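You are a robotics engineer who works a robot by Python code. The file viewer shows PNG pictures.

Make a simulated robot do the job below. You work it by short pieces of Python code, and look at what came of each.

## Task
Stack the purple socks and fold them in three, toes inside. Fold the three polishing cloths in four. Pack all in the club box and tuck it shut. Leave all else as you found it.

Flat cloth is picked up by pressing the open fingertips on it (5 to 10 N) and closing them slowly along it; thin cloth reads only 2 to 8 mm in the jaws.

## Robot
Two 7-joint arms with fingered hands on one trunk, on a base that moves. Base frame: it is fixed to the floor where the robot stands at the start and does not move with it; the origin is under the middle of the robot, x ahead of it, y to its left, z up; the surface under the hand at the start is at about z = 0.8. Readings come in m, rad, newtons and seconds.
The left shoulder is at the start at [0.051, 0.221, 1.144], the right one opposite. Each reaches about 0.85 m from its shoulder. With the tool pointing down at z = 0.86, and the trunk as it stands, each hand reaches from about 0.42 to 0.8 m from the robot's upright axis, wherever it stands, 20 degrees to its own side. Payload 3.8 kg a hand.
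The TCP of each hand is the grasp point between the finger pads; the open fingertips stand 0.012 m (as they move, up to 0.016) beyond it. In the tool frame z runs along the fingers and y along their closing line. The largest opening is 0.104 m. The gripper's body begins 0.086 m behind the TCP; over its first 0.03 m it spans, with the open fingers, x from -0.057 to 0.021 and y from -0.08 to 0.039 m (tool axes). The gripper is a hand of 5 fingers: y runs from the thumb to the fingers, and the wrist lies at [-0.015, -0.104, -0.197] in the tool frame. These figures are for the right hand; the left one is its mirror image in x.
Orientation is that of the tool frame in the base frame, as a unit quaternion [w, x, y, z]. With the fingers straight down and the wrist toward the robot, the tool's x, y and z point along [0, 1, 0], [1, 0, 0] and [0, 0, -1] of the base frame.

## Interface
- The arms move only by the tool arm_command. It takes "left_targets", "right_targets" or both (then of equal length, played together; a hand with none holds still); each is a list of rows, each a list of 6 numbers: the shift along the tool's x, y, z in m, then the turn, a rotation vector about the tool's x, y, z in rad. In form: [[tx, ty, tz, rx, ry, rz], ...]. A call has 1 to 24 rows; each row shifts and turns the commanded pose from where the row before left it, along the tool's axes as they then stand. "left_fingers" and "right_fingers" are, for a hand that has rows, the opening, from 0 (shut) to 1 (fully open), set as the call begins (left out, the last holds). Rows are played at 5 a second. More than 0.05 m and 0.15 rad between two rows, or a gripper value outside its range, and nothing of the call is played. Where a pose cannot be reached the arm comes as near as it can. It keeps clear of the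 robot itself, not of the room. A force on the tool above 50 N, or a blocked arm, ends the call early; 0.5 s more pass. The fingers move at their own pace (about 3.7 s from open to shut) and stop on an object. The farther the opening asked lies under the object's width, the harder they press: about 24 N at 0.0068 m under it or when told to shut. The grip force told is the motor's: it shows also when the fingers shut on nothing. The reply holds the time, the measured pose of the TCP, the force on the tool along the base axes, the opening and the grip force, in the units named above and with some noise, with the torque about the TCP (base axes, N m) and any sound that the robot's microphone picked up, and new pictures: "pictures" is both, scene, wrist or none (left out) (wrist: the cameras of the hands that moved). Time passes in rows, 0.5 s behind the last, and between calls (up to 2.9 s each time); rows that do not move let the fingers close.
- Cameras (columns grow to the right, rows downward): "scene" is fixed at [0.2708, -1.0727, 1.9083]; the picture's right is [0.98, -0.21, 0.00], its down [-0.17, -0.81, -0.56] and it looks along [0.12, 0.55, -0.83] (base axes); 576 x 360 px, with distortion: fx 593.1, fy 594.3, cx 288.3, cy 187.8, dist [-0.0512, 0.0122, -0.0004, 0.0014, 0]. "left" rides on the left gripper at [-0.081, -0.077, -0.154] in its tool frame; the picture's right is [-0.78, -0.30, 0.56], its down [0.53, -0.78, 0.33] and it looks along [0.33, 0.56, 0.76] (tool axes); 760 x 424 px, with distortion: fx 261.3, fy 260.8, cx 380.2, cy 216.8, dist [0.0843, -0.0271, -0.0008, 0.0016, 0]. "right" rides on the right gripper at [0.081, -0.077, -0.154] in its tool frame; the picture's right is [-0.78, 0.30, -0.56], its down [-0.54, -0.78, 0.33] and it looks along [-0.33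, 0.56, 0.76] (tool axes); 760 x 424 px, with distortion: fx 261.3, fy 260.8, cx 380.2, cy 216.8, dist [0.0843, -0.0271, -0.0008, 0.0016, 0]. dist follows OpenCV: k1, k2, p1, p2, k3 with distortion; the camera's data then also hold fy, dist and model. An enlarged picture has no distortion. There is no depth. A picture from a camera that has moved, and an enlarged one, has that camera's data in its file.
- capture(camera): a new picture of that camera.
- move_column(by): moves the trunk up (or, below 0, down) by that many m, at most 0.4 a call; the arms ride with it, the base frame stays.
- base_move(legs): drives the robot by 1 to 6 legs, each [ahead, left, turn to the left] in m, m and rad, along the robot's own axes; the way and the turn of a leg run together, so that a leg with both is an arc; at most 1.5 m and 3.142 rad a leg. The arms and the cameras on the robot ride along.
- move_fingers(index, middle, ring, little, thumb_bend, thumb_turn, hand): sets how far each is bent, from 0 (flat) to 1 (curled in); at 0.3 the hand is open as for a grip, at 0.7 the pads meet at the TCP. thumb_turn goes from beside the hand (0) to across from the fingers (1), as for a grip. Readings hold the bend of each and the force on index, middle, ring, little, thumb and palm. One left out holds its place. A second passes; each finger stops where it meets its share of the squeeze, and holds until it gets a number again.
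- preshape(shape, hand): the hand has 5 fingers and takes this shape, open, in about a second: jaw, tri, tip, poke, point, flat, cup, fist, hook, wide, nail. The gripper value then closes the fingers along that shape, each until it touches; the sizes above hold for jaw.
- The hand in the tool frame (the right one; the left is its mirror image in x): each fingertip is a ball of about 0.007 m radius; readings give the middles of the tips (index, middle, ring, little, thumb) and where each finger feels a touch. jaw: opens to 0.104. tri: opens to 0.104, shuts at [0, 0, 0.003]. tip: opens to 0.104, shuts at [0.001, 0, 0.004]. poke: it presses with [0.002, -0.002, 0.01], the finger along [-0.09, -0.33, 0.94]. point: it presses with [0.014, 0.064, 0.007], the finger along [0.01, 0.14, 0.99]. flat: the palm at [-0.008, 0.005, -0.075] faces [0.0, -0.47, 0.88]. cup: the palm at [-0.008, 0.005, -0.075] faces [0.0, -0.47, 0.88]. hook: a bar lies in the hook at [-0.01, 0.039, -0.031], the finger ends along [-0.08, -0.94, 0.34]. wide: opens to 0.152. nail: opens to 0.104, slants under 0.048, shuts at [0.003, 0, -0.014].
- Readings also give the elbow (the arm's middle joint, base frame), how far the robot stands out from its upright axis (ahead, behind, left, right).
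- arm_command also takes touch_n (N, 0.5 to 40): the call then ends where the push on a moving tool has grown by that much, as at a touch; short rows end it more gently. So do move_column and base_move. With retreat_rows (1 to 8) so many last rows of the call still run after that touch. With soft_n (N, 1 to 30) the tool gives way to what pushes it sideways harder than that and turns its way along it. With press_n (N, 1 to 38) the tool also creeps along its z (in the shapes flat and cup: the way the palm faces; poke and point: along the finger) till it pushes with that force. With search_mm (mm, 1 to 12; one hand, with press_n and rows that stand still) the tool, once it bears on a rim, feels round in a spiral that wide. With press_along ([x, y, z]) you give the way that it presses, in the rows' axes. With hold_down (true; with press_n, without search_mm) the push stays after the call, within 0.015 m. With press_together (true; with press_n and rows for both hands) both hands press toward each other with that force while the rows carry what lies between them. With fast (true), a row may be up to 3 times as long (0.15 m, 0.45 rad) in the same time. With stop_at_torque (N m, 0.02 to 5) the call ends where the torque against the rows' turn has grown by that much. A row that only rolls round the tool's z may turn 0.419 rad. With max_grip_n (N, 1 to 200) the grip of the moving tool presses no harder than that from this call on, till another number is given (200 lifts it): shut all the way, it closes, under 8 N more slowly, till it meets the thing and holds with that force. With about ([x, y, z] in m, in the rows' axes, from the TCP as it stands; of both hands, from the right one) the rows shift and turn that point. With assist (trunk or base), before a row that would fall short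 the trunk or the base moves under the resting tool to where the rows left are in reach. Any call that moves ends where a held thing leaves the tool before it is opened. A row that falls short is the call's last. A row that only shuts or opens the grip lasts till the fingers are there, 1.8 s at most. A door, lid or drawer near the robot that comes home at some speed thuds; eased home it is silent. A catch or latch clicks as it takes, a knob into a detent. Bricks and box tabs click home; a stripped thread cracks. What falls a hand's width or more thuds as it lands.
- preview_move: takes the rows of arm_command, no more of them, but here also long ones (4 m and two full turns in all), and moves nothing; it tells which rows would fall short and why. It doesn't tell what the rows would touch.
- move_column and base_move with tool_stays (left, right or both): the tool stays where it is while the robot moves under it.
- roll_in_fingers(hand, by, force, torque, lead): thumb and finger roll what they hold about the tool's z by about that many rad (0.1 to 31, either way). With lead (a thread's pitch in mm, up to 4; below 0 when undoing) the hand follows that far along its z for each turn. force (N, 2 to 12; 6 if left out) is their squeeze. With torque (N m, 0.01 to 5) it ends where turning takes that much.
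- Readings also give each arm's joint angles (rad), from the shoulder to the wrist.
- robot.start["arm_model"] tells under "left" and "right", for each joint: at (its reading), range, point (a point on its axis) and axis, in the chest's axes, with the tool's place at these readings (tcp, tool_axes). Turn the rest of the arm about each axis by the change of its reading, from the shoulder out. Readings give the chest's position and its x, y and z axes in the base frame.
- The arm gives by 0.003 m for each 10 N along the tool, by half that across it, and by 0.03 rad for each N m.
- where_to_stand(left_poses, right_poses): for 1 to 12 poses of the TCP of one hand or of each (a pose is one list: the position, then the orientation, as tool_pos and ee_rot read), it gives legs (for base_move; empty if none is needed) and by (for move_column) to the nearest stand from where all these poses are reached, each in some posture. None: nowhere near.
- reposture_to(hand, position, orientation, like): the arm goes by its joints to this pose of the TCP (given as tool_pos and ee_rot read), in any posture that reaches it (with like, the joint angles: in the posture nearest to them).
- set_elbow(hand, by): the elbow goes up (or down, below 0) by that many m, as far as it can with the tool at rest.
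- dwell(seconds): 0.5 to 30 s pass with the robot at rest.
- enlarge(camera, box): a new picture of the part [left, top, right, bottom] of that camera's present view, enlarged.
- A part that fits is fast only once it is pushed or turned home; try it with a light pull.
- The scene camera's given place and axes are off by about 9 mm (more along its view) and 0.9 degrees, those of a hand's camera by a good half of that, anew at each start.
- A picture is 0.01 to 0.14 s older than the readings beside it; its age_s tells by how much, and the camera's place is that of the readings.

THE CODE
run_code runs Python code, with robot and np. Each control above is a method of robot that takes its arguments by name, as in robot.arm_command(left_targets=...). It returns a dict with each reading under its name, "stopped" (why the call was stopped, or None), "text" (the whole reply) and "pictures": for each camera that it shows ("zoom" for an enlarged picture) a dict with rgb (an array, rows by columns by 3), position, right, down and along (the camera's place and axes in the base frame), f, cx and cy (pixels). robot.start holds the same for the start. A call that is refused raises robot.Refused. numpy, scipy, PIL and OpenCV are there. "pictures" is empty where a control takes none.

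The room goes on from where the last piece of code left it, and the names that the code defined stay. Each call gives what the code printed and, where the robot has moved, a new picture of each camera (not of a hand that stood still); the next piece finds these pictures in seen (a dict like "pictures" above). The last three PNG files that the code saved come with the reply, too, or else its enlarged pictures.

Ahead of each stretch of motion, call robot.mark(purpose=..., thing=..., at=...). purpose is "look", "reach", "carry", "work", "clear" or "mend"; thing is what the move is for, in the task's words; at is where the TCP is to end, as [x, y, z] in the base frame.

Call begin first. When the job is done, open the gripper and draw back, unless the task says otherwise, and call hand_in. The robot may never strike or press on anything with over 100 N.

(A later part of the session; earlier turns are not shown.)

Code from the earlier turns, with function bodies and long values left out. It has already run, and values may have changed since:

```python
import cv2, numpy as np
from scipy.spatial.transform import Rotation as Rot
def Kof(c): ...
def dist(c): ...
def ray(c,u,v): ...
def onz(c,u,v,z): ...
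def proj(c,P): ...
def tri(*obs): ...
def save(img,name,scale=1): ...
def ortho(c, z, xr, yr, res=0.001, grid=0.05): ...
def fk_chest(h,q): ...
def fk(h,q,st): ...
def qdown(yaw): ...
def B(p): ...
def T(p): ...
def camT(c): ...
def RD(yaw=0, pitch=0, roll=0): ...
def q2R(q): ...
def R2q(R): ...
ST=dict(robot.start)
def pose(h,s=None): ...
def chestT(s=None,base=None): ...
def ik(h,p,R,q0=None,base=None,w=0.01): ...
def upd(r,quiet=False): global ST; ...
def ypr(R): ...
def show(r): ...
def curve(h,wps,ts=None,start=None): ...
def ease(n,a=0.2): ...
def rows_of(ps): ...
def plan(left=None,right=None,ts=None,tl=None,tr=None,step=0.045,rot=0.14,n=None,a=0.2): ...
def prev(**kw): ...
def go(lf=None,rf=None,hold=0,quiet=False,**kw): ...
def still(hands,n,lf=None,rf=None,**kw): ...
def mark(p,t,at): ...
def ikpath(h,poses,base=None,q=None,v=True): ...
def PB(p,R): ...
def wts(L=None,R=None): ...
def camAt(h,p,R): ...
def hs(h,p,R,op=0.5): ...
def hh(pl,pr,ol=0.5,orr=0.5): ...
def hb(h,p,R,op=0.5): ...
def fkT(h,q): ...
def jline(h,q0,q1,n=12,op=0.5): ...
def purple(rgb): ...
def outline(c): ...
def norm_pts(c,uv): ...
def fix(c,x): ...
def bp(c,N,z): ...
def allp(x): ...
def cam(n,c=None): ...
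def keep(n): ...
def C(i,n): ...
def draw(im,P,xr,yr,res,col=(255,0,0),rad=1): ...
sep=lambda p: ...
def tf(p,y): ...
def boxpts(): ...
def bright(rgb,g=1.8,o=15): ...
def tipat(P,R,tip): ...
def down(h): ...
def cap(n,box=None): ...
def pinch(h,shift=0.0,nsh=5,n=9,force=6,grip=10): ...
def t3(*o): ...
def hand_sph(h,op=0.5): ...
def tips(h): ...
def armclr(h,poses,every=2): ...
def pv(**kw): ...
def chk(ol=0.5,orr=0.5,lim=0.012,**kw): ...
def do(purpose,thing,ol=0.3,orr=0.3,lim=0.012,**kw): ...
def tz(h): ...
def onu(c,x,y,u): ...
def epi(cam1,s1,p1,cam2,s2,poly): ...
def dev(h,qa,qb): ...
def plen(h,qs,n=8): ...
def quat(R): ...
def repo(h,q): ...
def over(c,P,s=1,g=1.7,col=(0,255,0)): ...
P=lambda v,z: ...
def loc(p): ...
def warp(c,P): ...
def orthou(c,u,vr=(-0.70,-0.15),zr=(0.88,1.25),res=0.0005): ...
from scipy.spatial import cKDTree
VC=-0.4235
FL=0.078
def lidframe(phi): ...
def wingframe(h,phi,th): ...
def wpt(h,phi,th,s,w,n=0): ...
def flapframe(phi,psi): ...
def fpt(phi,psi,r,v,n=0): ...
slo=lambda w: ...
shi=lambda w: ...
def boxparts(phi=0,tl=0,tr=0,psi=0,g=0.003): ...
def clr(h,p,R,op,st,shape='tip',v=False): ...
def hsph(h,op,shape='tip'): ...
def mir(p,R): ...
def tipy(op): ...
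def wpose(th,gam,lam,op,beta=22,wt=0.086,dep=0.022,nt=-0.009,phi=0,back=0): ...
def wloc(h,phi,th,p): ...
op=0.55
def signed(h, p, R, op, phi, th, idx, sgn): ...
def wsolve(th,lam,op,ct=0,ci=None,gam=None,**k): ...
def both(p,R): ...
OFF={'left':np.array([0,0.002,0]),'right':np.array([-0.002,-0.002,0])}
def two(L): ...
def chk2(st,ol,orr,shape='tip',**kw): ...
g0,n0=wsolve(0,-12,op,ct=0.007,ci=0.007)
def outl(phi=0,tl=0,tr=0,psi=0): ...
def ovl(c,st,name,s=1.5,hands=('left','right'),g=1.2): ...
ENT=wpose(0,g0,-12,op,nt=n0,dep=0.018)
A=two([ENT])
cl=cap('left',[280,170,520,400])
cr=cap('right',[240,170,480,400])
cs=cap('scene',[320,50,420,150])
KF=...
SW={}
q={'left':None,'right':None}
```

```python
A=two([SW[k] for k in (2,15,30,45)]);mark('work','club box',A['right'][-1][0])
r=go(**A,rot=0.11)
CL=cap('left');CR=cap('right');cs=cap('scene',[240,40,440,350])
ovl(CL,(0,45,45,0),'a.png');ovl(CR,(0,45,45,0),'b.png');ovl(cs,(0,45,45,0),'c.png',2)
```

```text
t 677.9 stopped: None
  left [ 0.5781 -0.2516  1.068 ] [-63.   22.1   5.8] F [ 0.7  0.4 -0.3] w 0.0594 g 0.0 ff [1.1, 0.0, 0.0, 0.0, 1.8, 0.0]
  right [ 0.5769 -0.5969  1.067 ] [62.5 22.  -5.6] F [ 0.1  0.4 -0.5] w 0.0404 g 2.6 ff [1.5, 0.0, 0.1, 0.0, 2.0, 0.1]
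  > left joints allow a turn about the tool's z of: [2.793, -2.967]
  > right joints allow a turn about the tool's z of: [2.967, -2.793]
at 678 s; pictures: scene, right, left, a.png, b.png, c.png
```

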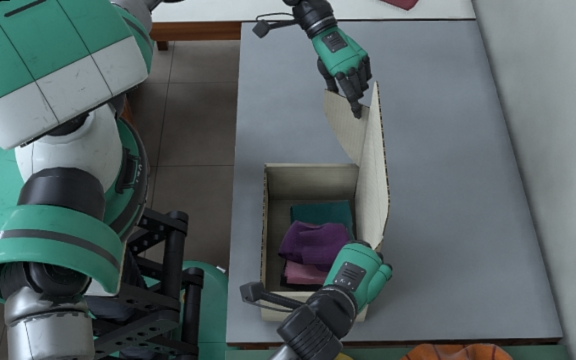

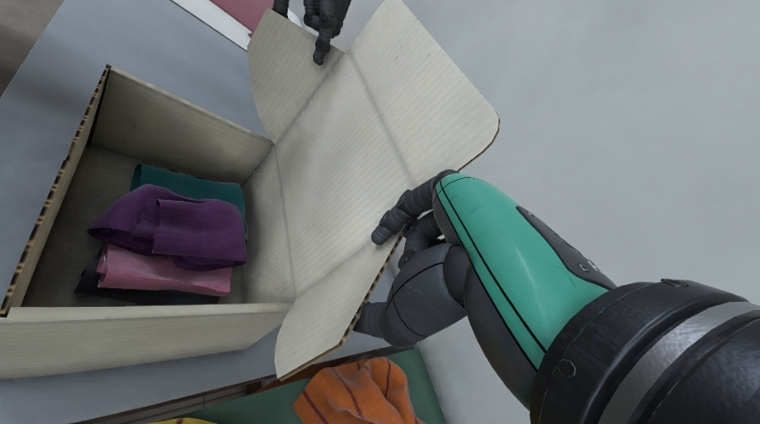

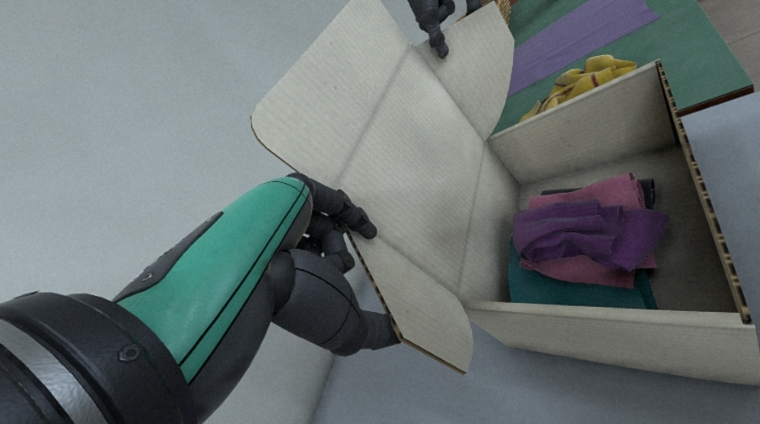

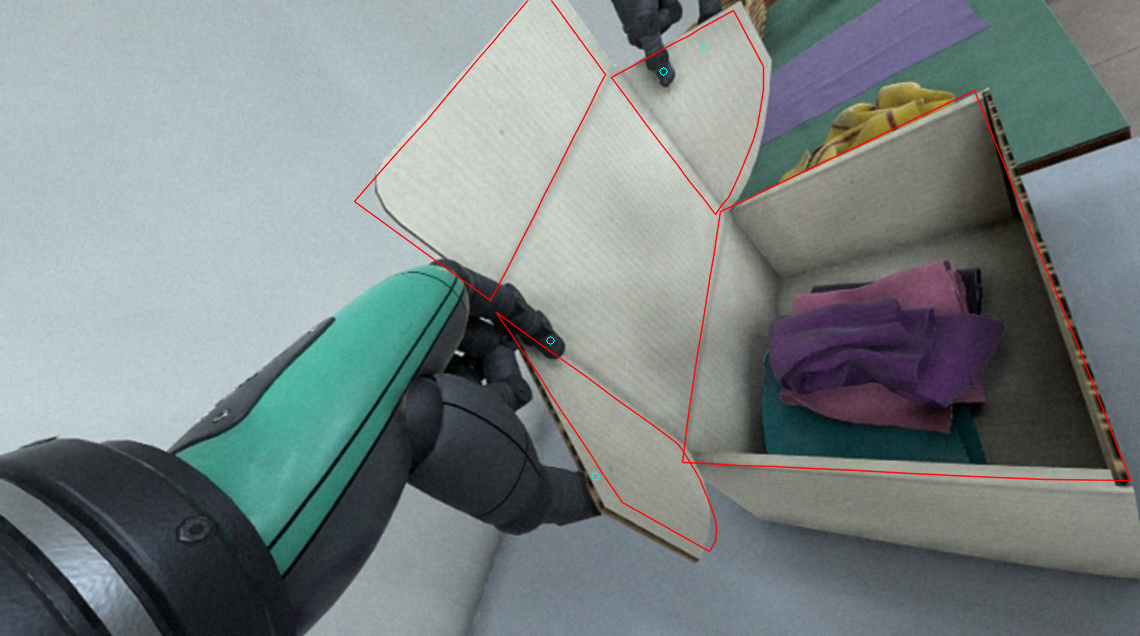

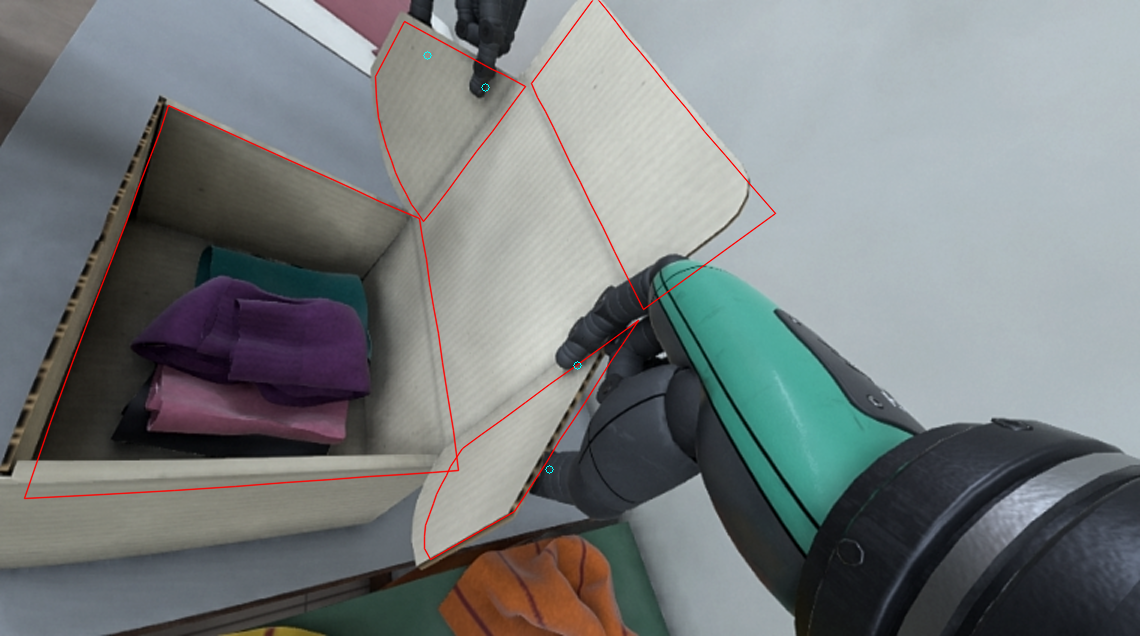

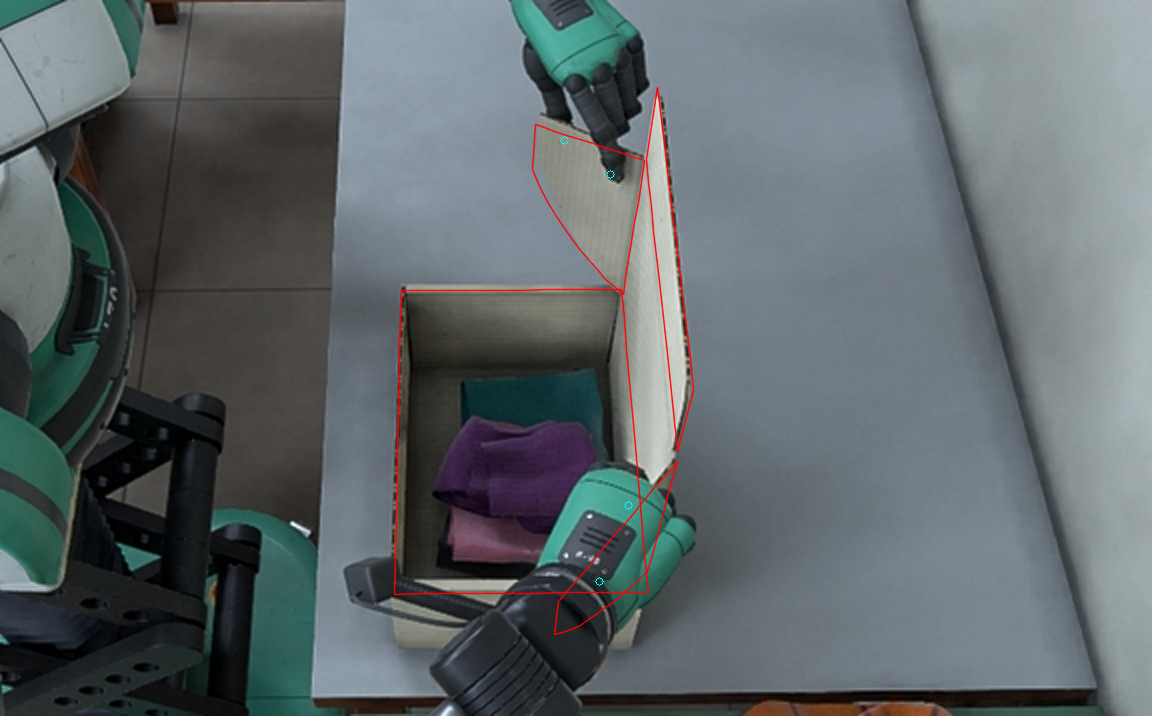

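```python
for h in('left','right'):
    print(h,np.array(ST[h+'_fingertips'])[[0,4]],ST[h+'_bend'],ST.get(h+'_touch'),[wloc(h,0,45,t) for t in tips(h)])
cs=cap('scene',[250,155,390,335])
ovl(cs,(0,45,45,0),'c.png',2.2)
```

```text
left [[ 0.0002  0.0366  0.0047]
 [-0.0001 -0.0372  0.0039]] [0.47, 0.93, 0.95, 0.96, 0.47, 1.0] [[0.0058, 0.0353, 0.004], None, None, None, [-0.0078, -0.0407, -0.0211]] [array([0.156, 0.023, 0.011]), array([ 0.129,  0.088, -0.01 ])]
right [[ 0.0011  0.0269  0.0034]
 [-0.0018 -0.0278  0.0029]] [0.55, 0.97, 0.99, 0.99, 0.55, 1.0] [[-0.0053, 0.026, 0.0043], None, None, None, [0.0075, -0.0345, -0.019]] [array([0.153, 0.034, 0.009]), array([ 0.133,  0.082, -0.009])]
at 678 s; pictures: c.png
```

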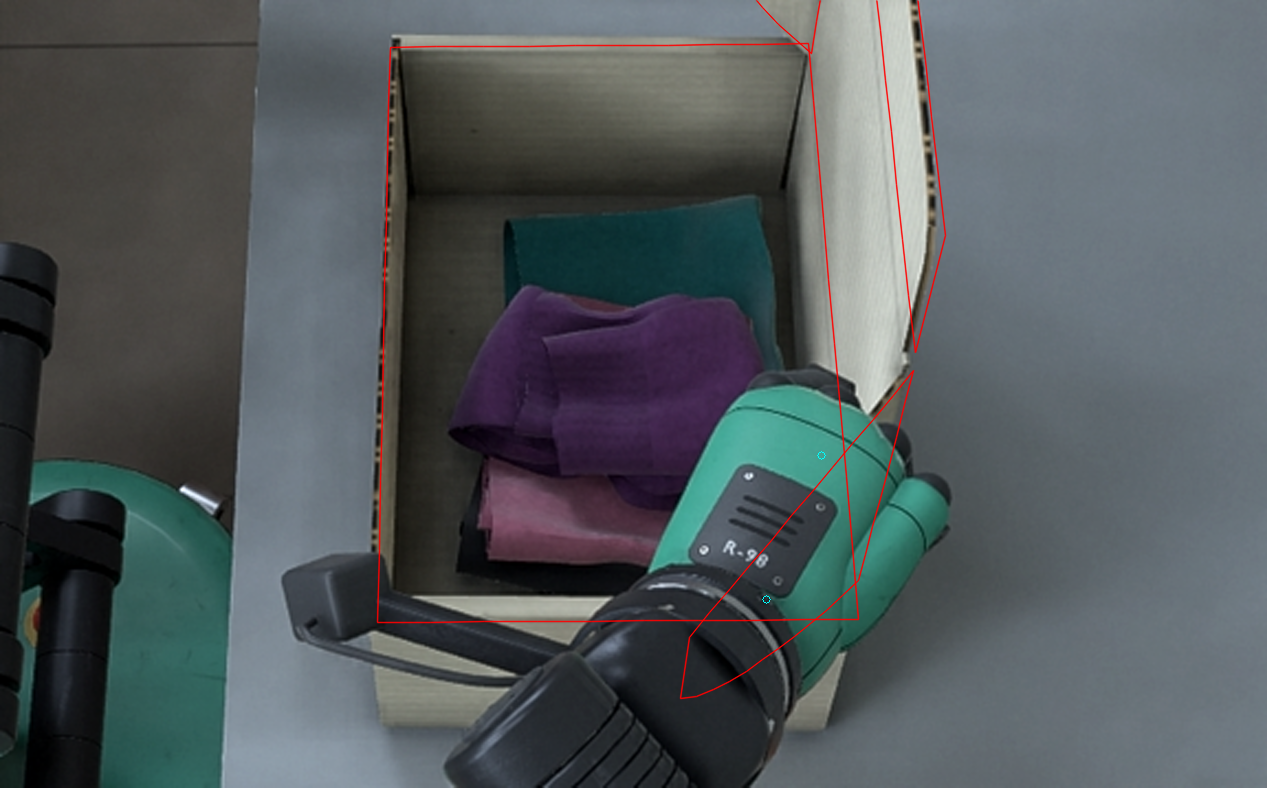

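```python
VC=-0.4205;op=0.58
KF=[(52,3,0.002,None,23,0.019),(62,7,None,18,23,0.020),(75,13,None,27,24,0.021),(90,19,None,39,25,0.022),(105,24,None,51,25,0.022),(120,28,None,63,25,0.022),(132,30,None,73,25,0.022)]
SW={};q={'left':None,'right':None}
for th,l,ci,g,be,dp in KF:
    g,nt=wsolve(th,l,op,ct=0,ci=ci,gam=g,beta=be,dep=dp)
    p,R=wpose(th,g,l,op,nt=nt,beta=be,dep=dp);SW[th]=(p,R);pl,Rl=mir(p,R)
    S=hsph('right',op);Aa=S[:,:3]@R.T+p;d=cKDTree(boxparts(0,th,th,0)['wr']).query(Aa)[0]-S[:,3]-0.002
    print(th,'g %.1f nt %.4f'%(g,nt),p.round(3),ypr(R),'curl %.3f'%d[7:25].min(),'idx',wloc('right',0,th,p+R@[0,tipy(op),0.004]),'hh %.3f'%hh((pl,Rl),(p,R),op,op),{k:v for k,v in clr('right',p,R,op,(0,th,th,0)).items() if k in('lid','flap')})
    for h,(a,b) in(('right',(p,R)),('left',(pl,Rl))):
        q[h],e1,e2,pts=ik(h,a,b,q[h]);print('    ',h,'%.3f %.3f'%(e1,e2),q[h].round(2),end='')
    print()
pv(**two([SW[k] for k in SW]))
```

```text
52 g 15.6 nt -0.0090 [ 0.576 -0.585  1.067] [54.9 22.9 -3.6] curl 0.010 idx [0.157 0.02  0.011] hh 0.255 {'lid': (0.013, 0), 'flap': (0.023, 2)}
     right 0.000 0.000 [ 0.92  1.3  -0.61  2.13  1.72 -0.81 -0.28]     left 0.000 0.000 [ 1.01  1.31 -0.72  2.12  1.74 -0.79 -0.3 ]
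62 g 18.0 nt -0.0090 [ 0.569 -0.577  1.066] [47.6 24.  -0.9] curl 0.010 idx [0.157 0.022 0.014] hh 0.244 {'lid': (0.016, 0), 'flap': (0.025, 2)}
     right 0.000 0.000 [ 0.91  1.34 -0.62  2.22  1.57 -0.75 -0.04]     left 0.000 0.000 [ 1.    1.35 -0.73  2.2   1.59 -0.73 -0.06]
75 g 27.0 nt -0.0090 [ 0.561 -0.561  1.067] [44.8 27.1 -0.1] curl 0.010 idx [0.16  0.028 0.024] hh 0.216 {'lid': (0.023, 0), 'flap': (0.031, 1)}
     right 0.000 0.000 [ 0.87  1.37 -0.63  2.3   1.43 -0.66  0.13]     left 0.000 0.000 [ 0.97  1.37 -0.74  2.29  1.45 -0.64  0.11]
90 g 39.0 nt -0.0090 [ 0.555 -0.54   1.068] [43.9 30.9 -2.4] curl 0.012 idx [0.163 0.04  0.036] hh 0.177 {'lid': (0.03, 0), 'flap': (0.037, 0)}
     right 0.000 0.000 [ 0.82  1.35 -0.62  2.39  1.16 -0.62  0.35]     left 0.000 0.000 [ 0.93  1.36 -0.73  2.37  1.18 -0.59  0.34]
105 g 51.0 nt -0.0090 [ 0.555 -0.519  1.07 ] [43.4 33.5 -6.6] curl 0.016 idx [0.166 0.053 0.044] hh 0.135 {'lid': (0.03, 0), 'flap': (0.036, 0)}
     right 0.000 0.000 [ 0.79  1.24 -0.61  2.45  0.85 -0.71  0.53]     left 0.000 0.000 [ 0.88  1.26 -0.71  2.44  0.86 -0.68  0.55]
120 g 63.0 nt -0.0090 [ 0.561 -0.497  1.07 ] [ 43.4  34.8 -12.9] curl 0.021 idx [0.167 0.068 0.05 ] hh 0.089 {'lid': (0.024, 0), 'flap': (0.03, 0)}
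     right 0.000 0.000 [ 0.81  1.07 -0.67  2.48  0.59 -0.89  0.6 ]     left 0.000 0.000 [ 0.89  1.1  -0.75  2.47  0.59 -0.86  0.63]
132 g 73.0 nt -0.0090 [ 0.57  -0.481  1.07 ] [ 43.7  33.8 -19.1] curl 0.024 idx [0.166 0.081 0.053] hh 0.049 {'lid': (0.015, 0), 'flap': (0.023, 0)}
     right 0.000 0.000 [ 0.88  0.92 -0.77  2.46  0.43 -1.07  0.58]     left 0.000 0.000 [ 0.94  0.96 -0.83  2.45  0.44 -1.04  0.62]
7 rows: every row is in reach
at 678 s; pictures: scene
```

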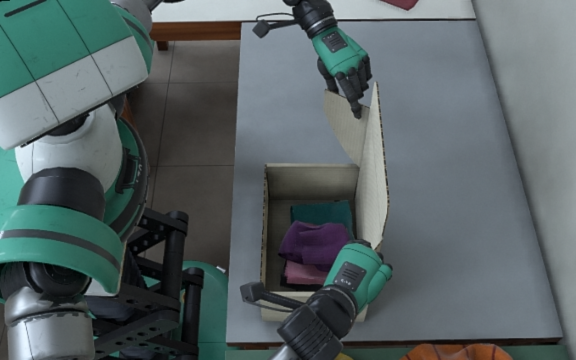

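```python
A=two([SW[k] for k in (52,62,75,90,105)]);mark('work','club box',A['right'][-1][0])
r=go(**A,step=0.011,lf=0.59,rf=0.59)
for h in('left','right'):
    print(h,np.array(ST[h+'_fingertips'])[[0,4]],ST.get(h+'_touch'),ST[h+'_joint angles'])
CL=cap('left');CR=cap('right');cs=cap('scene',[240,40,440,350])
ovl(CL,(0,105,105,0),'a.png');ovl(CR,(0,105,105,0),'b.png');ovl(cs,(0,105,105,0),'c.png',2)
```

```text
t 681.6 stopped: None
  left [ 0.5533 -0.3221  1.0738] [-43.6  33.7   7.1] F [ 0.9  1.1 -0.3] w 0.0618 g 0.1 ff [0.0, 0.0, 0.0, 0.0, 1.7, 0.0]
  right [ 0.5529 -0.5209  1.0709] [43.3 33.9 -6.3] F [-0.2 -1.3 -0.4] w 0.0636 g 0.0 ff [0.0, 0.1, 0.1, 0.0, 1.9, 0.0]
  > left joints allow a turn about the tool's z of: [3.665, -0.175]
  > right joints allow a turn about the tool's z of: [0.175, -3.665]
left [[ 0.0003  0.0389  0.0041]
 [ 0.     -0.0379  0.003 ]] [None, None, None, None, [-0.004, -0.033, 0.0059]] [0.929, 1.285, -0.744, 2.445, 0.866, -0.672, 0.564]
right [[-0.0008  0.0375  0.004 ]
 [-0.0003 -0.039   0.0028]] [None, None, None, None, [0.0044, -0.0341, 0.0065]] [0.822, 1.278, -0.646, 2.454, 0.859, -0.679, 0.559]
at 682 s; pictures: scene, right, left, a.png, b.png, c.png
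```

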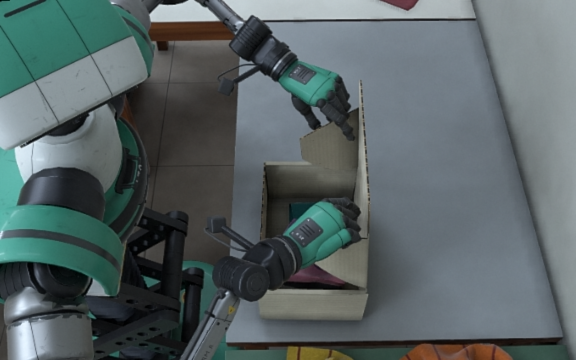

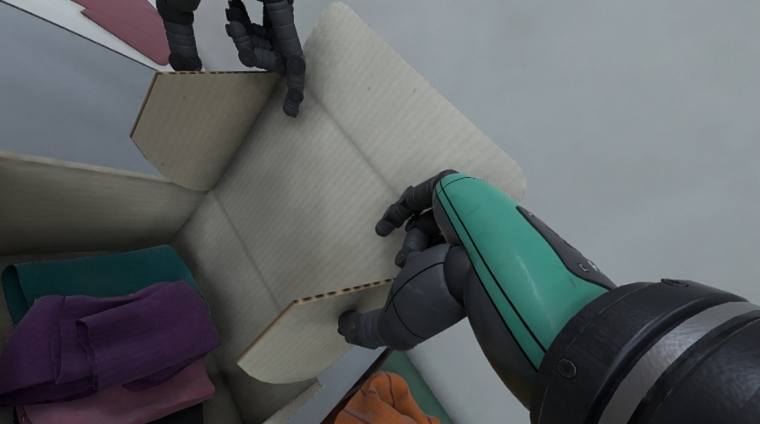

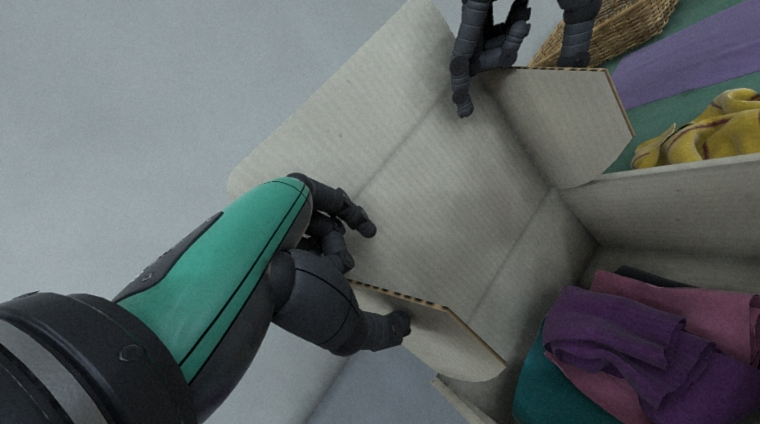

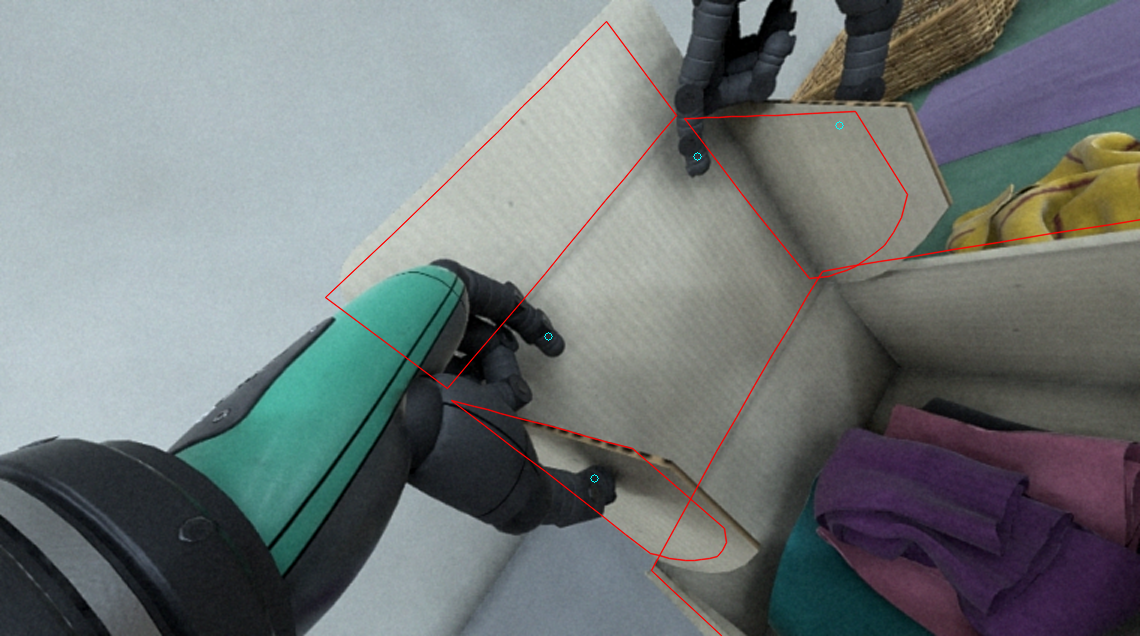

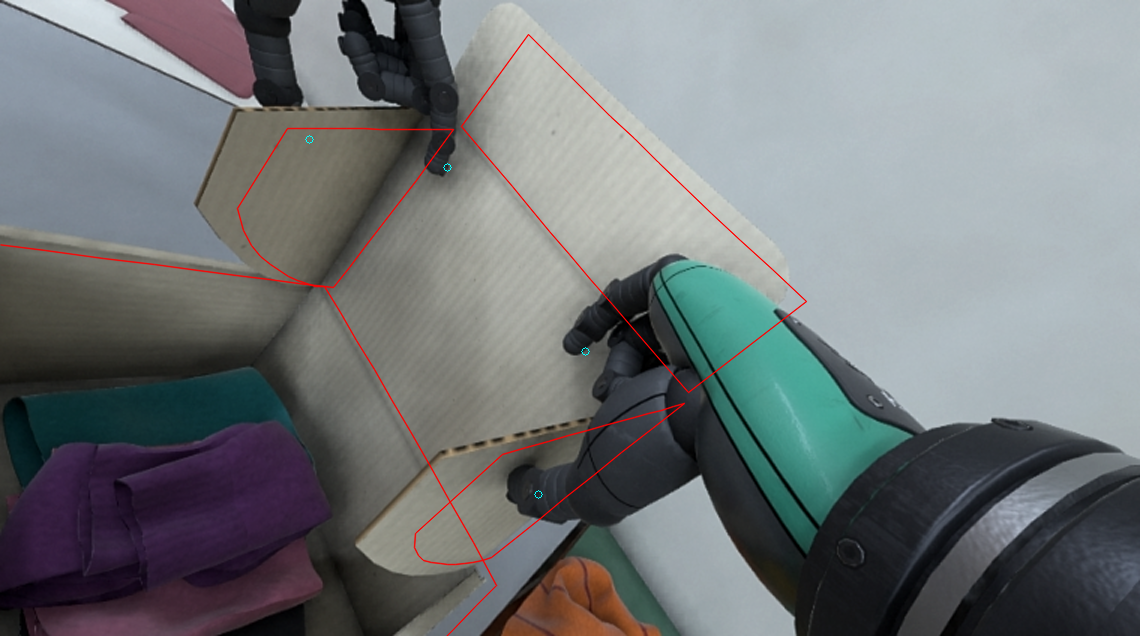

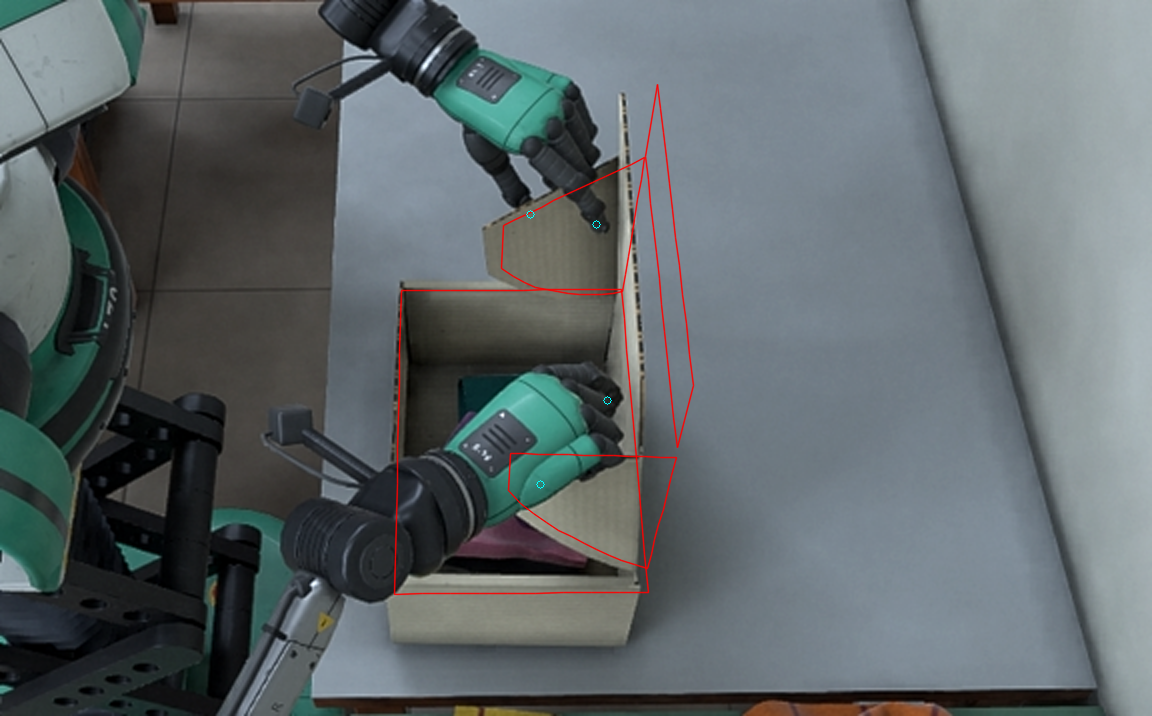

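```python
from scipy.optimize import least_squares
VC=-0.4235;HU=0.619
BC=np.array([0.521,VC,0]);BP=np.zeros(3)
def Rz(a): return Rot.from_euler('z',a,degrees=True).as_matrix()
def BX(p,bp=None):
    bp=BP if bp is None else bp;return (np.asarray(p)-BC)@Rz(bp[2]).T+BC+np.array([bp[0],bp[1],0])
def XB(p): return (np.asarray(p)-BC-np.array([BP[0],BP[1],0]))@Rz(BP[2])+BC
def BXp(p,R): return BX(p),Rz(BP[2])@R
def XBp(p,R): return XB(p),Rz(BP[2]).T@R
WT,WB=(0.139,0.113),(0.084,0.113)
def kp(n,st):
    phi,tl,tr,psi=st
    return {'LF':lambda:np.array([0.423,-0.279,0.919]),'RF':lambda:np.array([0.423,-0.568,0.919]),'RR':lambda:np.array([0.617,-0.568,0.919]),'LR':lambda:np.array([0.617,-0.279,0.919]),
     'lt':lambda:wpt('left',phi,tl,*WT),'lb':lambda:wpt('left',phi,tl,*WB),'rt':lambda:wpt('right',phi,tr,*WT),'rb':lambda:wpt('right',phi,tr,*WB),
     'cl':lambda:fpt(phi,psi,0,VC+0.13),'cr':lambda:fpt(phi,psi,0,VC-0.13),'fl':lambda:fpt(phi,psi,FL-0.006,VC+0.122),'fr':lambda:fpt(phi,psi,FL-0.006,VC-0.122)}[n]()
def fitbox(obs,st0,w0=0.01):
    x0=np.r_[BP,st0];sc=np.array([0.02,0.02,5,30,30,30,30])
    def f(x):
        r=[]
        for n,c,s,u,v in obs:
            o,d=ray(c,u/s,v/s);e=BX(kp(n,x[3:]),x[:3])-o;r+=list(e-(e@d)*d)
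        return np.r_[np.array(r)/0.002,(x-x0)/sc*0.3]
    s=least_squares(f,x0,x_scale=sc);e=np.linalg.norm(f(s.x)[:-7].reshape(-1,3),axis=1)*2
    print('BP',s.x[:3].round(4),'phi,tl,tr,psi',s.x[3:].round(1),'res mm',[(o[0],round(float(a),1)) for o,a in zip(obs,e)]);return s.x
def ovl(c,st,name,s=1.5,hands=('left','right'),g=1.2):
    im=np.ascontiguousarray(cv2.resize(bright(c['rgb'],g,3),None,fx=s,fy=s,interpolation=cv2.INTER_CUBIC))
    for l in outl(*st):
        l=BX(np.array(l));d=l-c['position'];w=d@c['along'];ok=(w>0.02)&(np.hypot(d@c['right'],d@c['down'])/np.maximum(w,1e-6)<1.7)
        uv=proj(c,l)*s
        for i in range(len(l)-1):
            if ok[i] and ok[i+1]: cv2.line(im,tuple(uv[i].round().astype(int)),tuple(uv[i+1].round().astype(int)),(255,0,0),1,cv2.LINE_AA)
    for h in hands:
        for q_ in proj(c,tips(h))*s:
            if abs(q_).max()<1e4: cv2.circle(im,tuple(q_.round().astype(int)),4,(0,255,255),1)
    save(im,name)
obs=[('LF',cs,2,402,283),('RF',cs,2,390,587),('RR',cs,2,640,583),('lt',cs,2,483,228),('lb',cs,2,487,273),('fl',cs,2,623,94),
('rt',CL,1.5,910,103),('rb',CL,1.5,950,205),('lt',CL,1.5,672,460),('lb',CL,1.5,759,547),('lt',CR,1.5,233,109),('lb',CR,1.5,196,204),('rt',CR,1.5,438,454),('rb',CR,1.5,357,540)]
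x=fitbox(obs,[6,108,108,0]);BP=x[:3];BS=x[3:]
ovl(CL,BS,'a.png');ovl(CR,BS,'b.png');ovl(cs,BS,'c.png',2)
for h in('left','right'): print(h,clr(h,*XBp(*pose(h)),0.59,BS),wloc(h,BS[0],BS[1 if h=='left' else 2],XB(tips(h)[1])))
```

```text
BP [-0.0058  0.0064 -0.667 ] phi,tl,tr,psi [  5.6 106.4 107.2  -4.4] res mm [('LF', 5.2), ('RF', 5.3), ('RR', 4.0), ('lt', 2.7), ('lb', 0.8), ('fl', 0.3), ('rt', 5.1), ('rb', 3.7), ('lt', 6.1), ('lb', 2.4), ('lt', 6.1), ('lb', 3.8), ('rt', 4.2), ('rb', 4.3)]
left {'lid': (0.009, 0), 'wl': (-0.006, 37), 'wr': (0.181, 0), 'flap': (0.014, 0), 'wall': (0.124, 37)} [ 0.137  0.071 -0.004]
right {'lid': (0.008, 0), 'wl': (0.189, 0), 'wr': (0.003, 37), 'flap': (0.014, 1), 'wall': (0.12, 37)} [ 0.133  0.067 -0.014]
at 682 s; pictures: a.png, b.png, c.png
```

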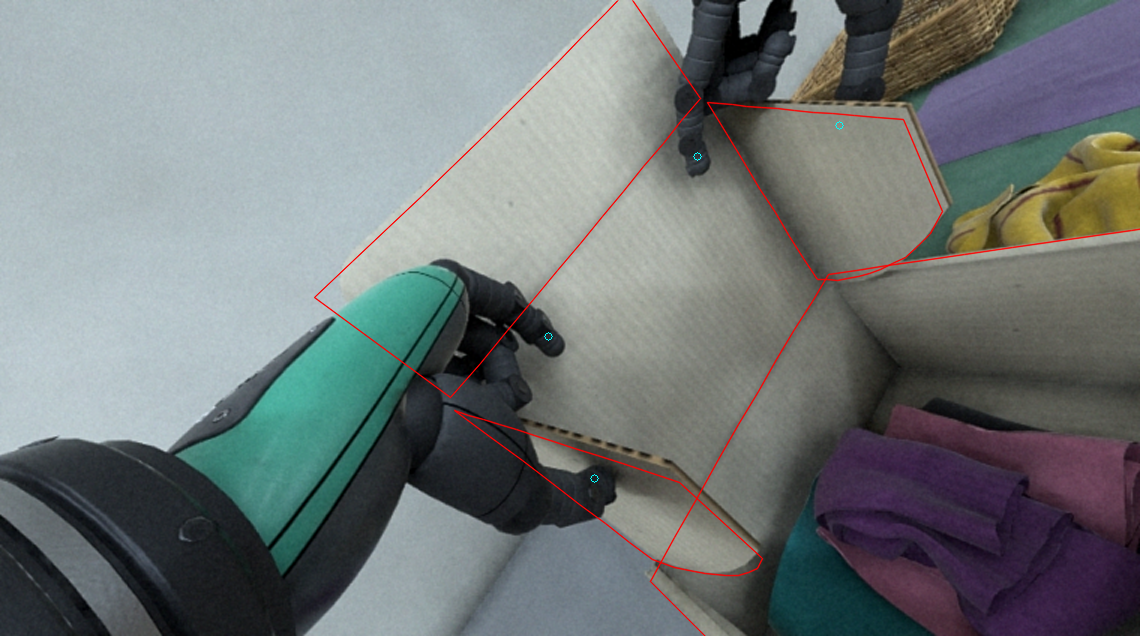

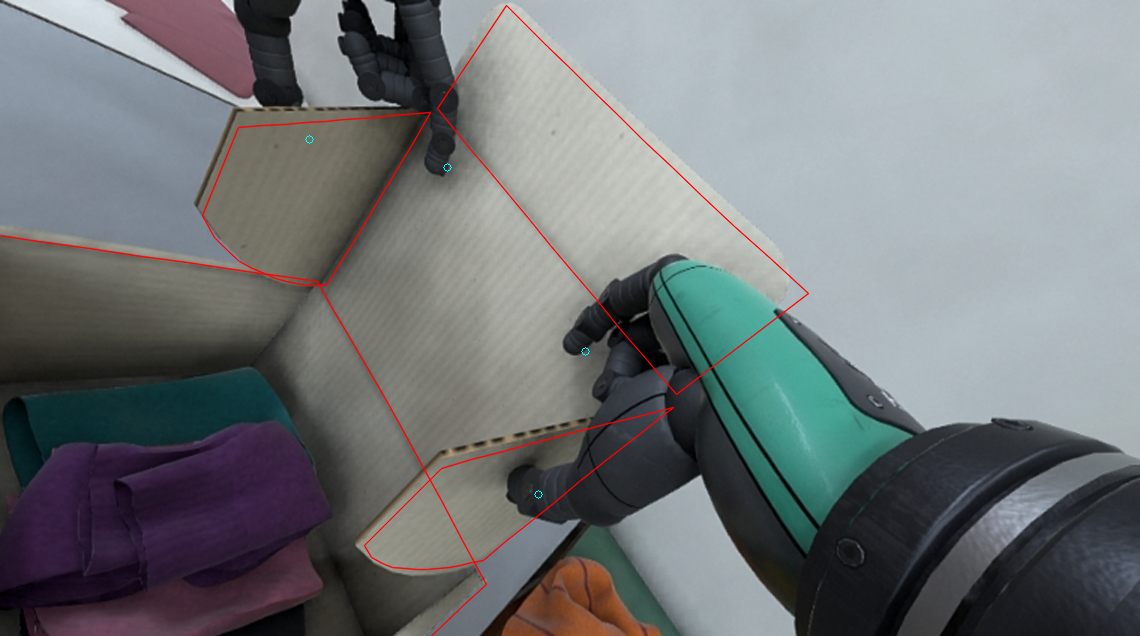

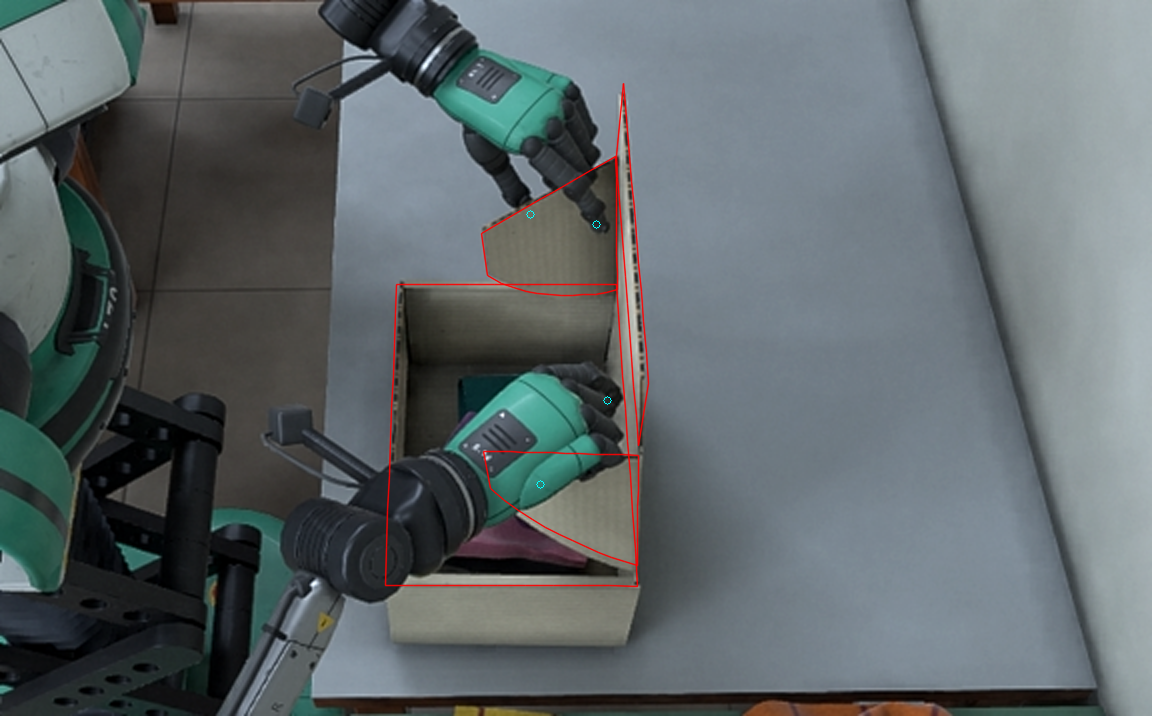

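```python
WT,WB=(0.145,0.113),(0.086,0.114)
shi=lambda w:0.182-0.33*w
slo=lambda w:np.interp(w,[0,0.02,0.047,0.08,0.1,0.113],[0.005,0.008,0.019,0.042,0.065,0.086])
WG=np.array([(s,w) for w in np.linspace(0,0.113,39) for s in np.linspace(slo(w),shi(w),45)])
BP=np.array([-0.004,0.005,-0.5])
pl,Rl=pose('left');pr,Rr=pose('right')
A=dict(left=[(pl+[-0.001,-0.030,0],Rl)],right=[(pr+[-0.001,0.030,0],Rr)])
print(hh(A['left'][0],A['right'][0],0.59,0.59))
if pv(**A):
    mark('work','club box',A['right'][0][0]);r=go(**A,step=0.009)
    cs=cap('scene',[240,40,440,350]);save(cs['rgb'],'a.png',2)
    A=dict(left=[(pl+[-0.003,0.022,0],Rl)],right=[(pr+[-0.003,-0.022,0],Rr)])
    r=go(**A,step=0.012)
    CL=cap('left');CR=cap('right');cs=cap('scene',[240,40,440,350])
    ovl(CL,(6,95,95,0),'b.png');ovl(cs,(6,95,95,0),'c.png',2)
```

```text
0.07740581816028613
1 rows: every row is in reach
t 683.1 stopped: None
  left [ 0.5531 -0.3518  1.0739] [-43.6  33.7   7.1] F [ 0.5  0.7 -0.4] w 0.0612 g 0.0 ff [0.0, 0.0, 0.0, 0.1, 1.2, 0.1]
  right [ 0.5515 -0.4899  1.0711] [43.2 33.9 -6.1] F [-0.7 -0.7  0. ] w 0.061 g 0.2 ff [0.0, 0.0, 0.0, 0.1, 1.3, 0.0]
  > left joints allow a turn about the tool's z of: [3.84, -0.349]
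  > right joints allow a turn about the tool's z of: [0.175, -3.84]
t 684.8 stopped: None
  left [ 0.5502 -0.3005  1.0739] [-43.1  33.6   7.1] F [ 0.5 -0.2 -0.2] w 0.0616 g 0.0 ff [0.0, 0.0, 0.1, 0.0, 0.7, 0.0]
  right [ 0.55   -0.5429  1.071 ] [43.6 33.8 -7. ] F [-0.1  0.3 -0.2] w 0.0612 g 0.0 ff [0.1, 0.0, 0.1, 0.0, 0.4, 0.0]
  > left joints allow a turn about the tool's z of: [0.0, -0.175]
  > right joints allow a turn about the tool's z of: [0.175, -0.175]
at 685 s; pictures: scene, right, left, a.png, b.png, c.png
```

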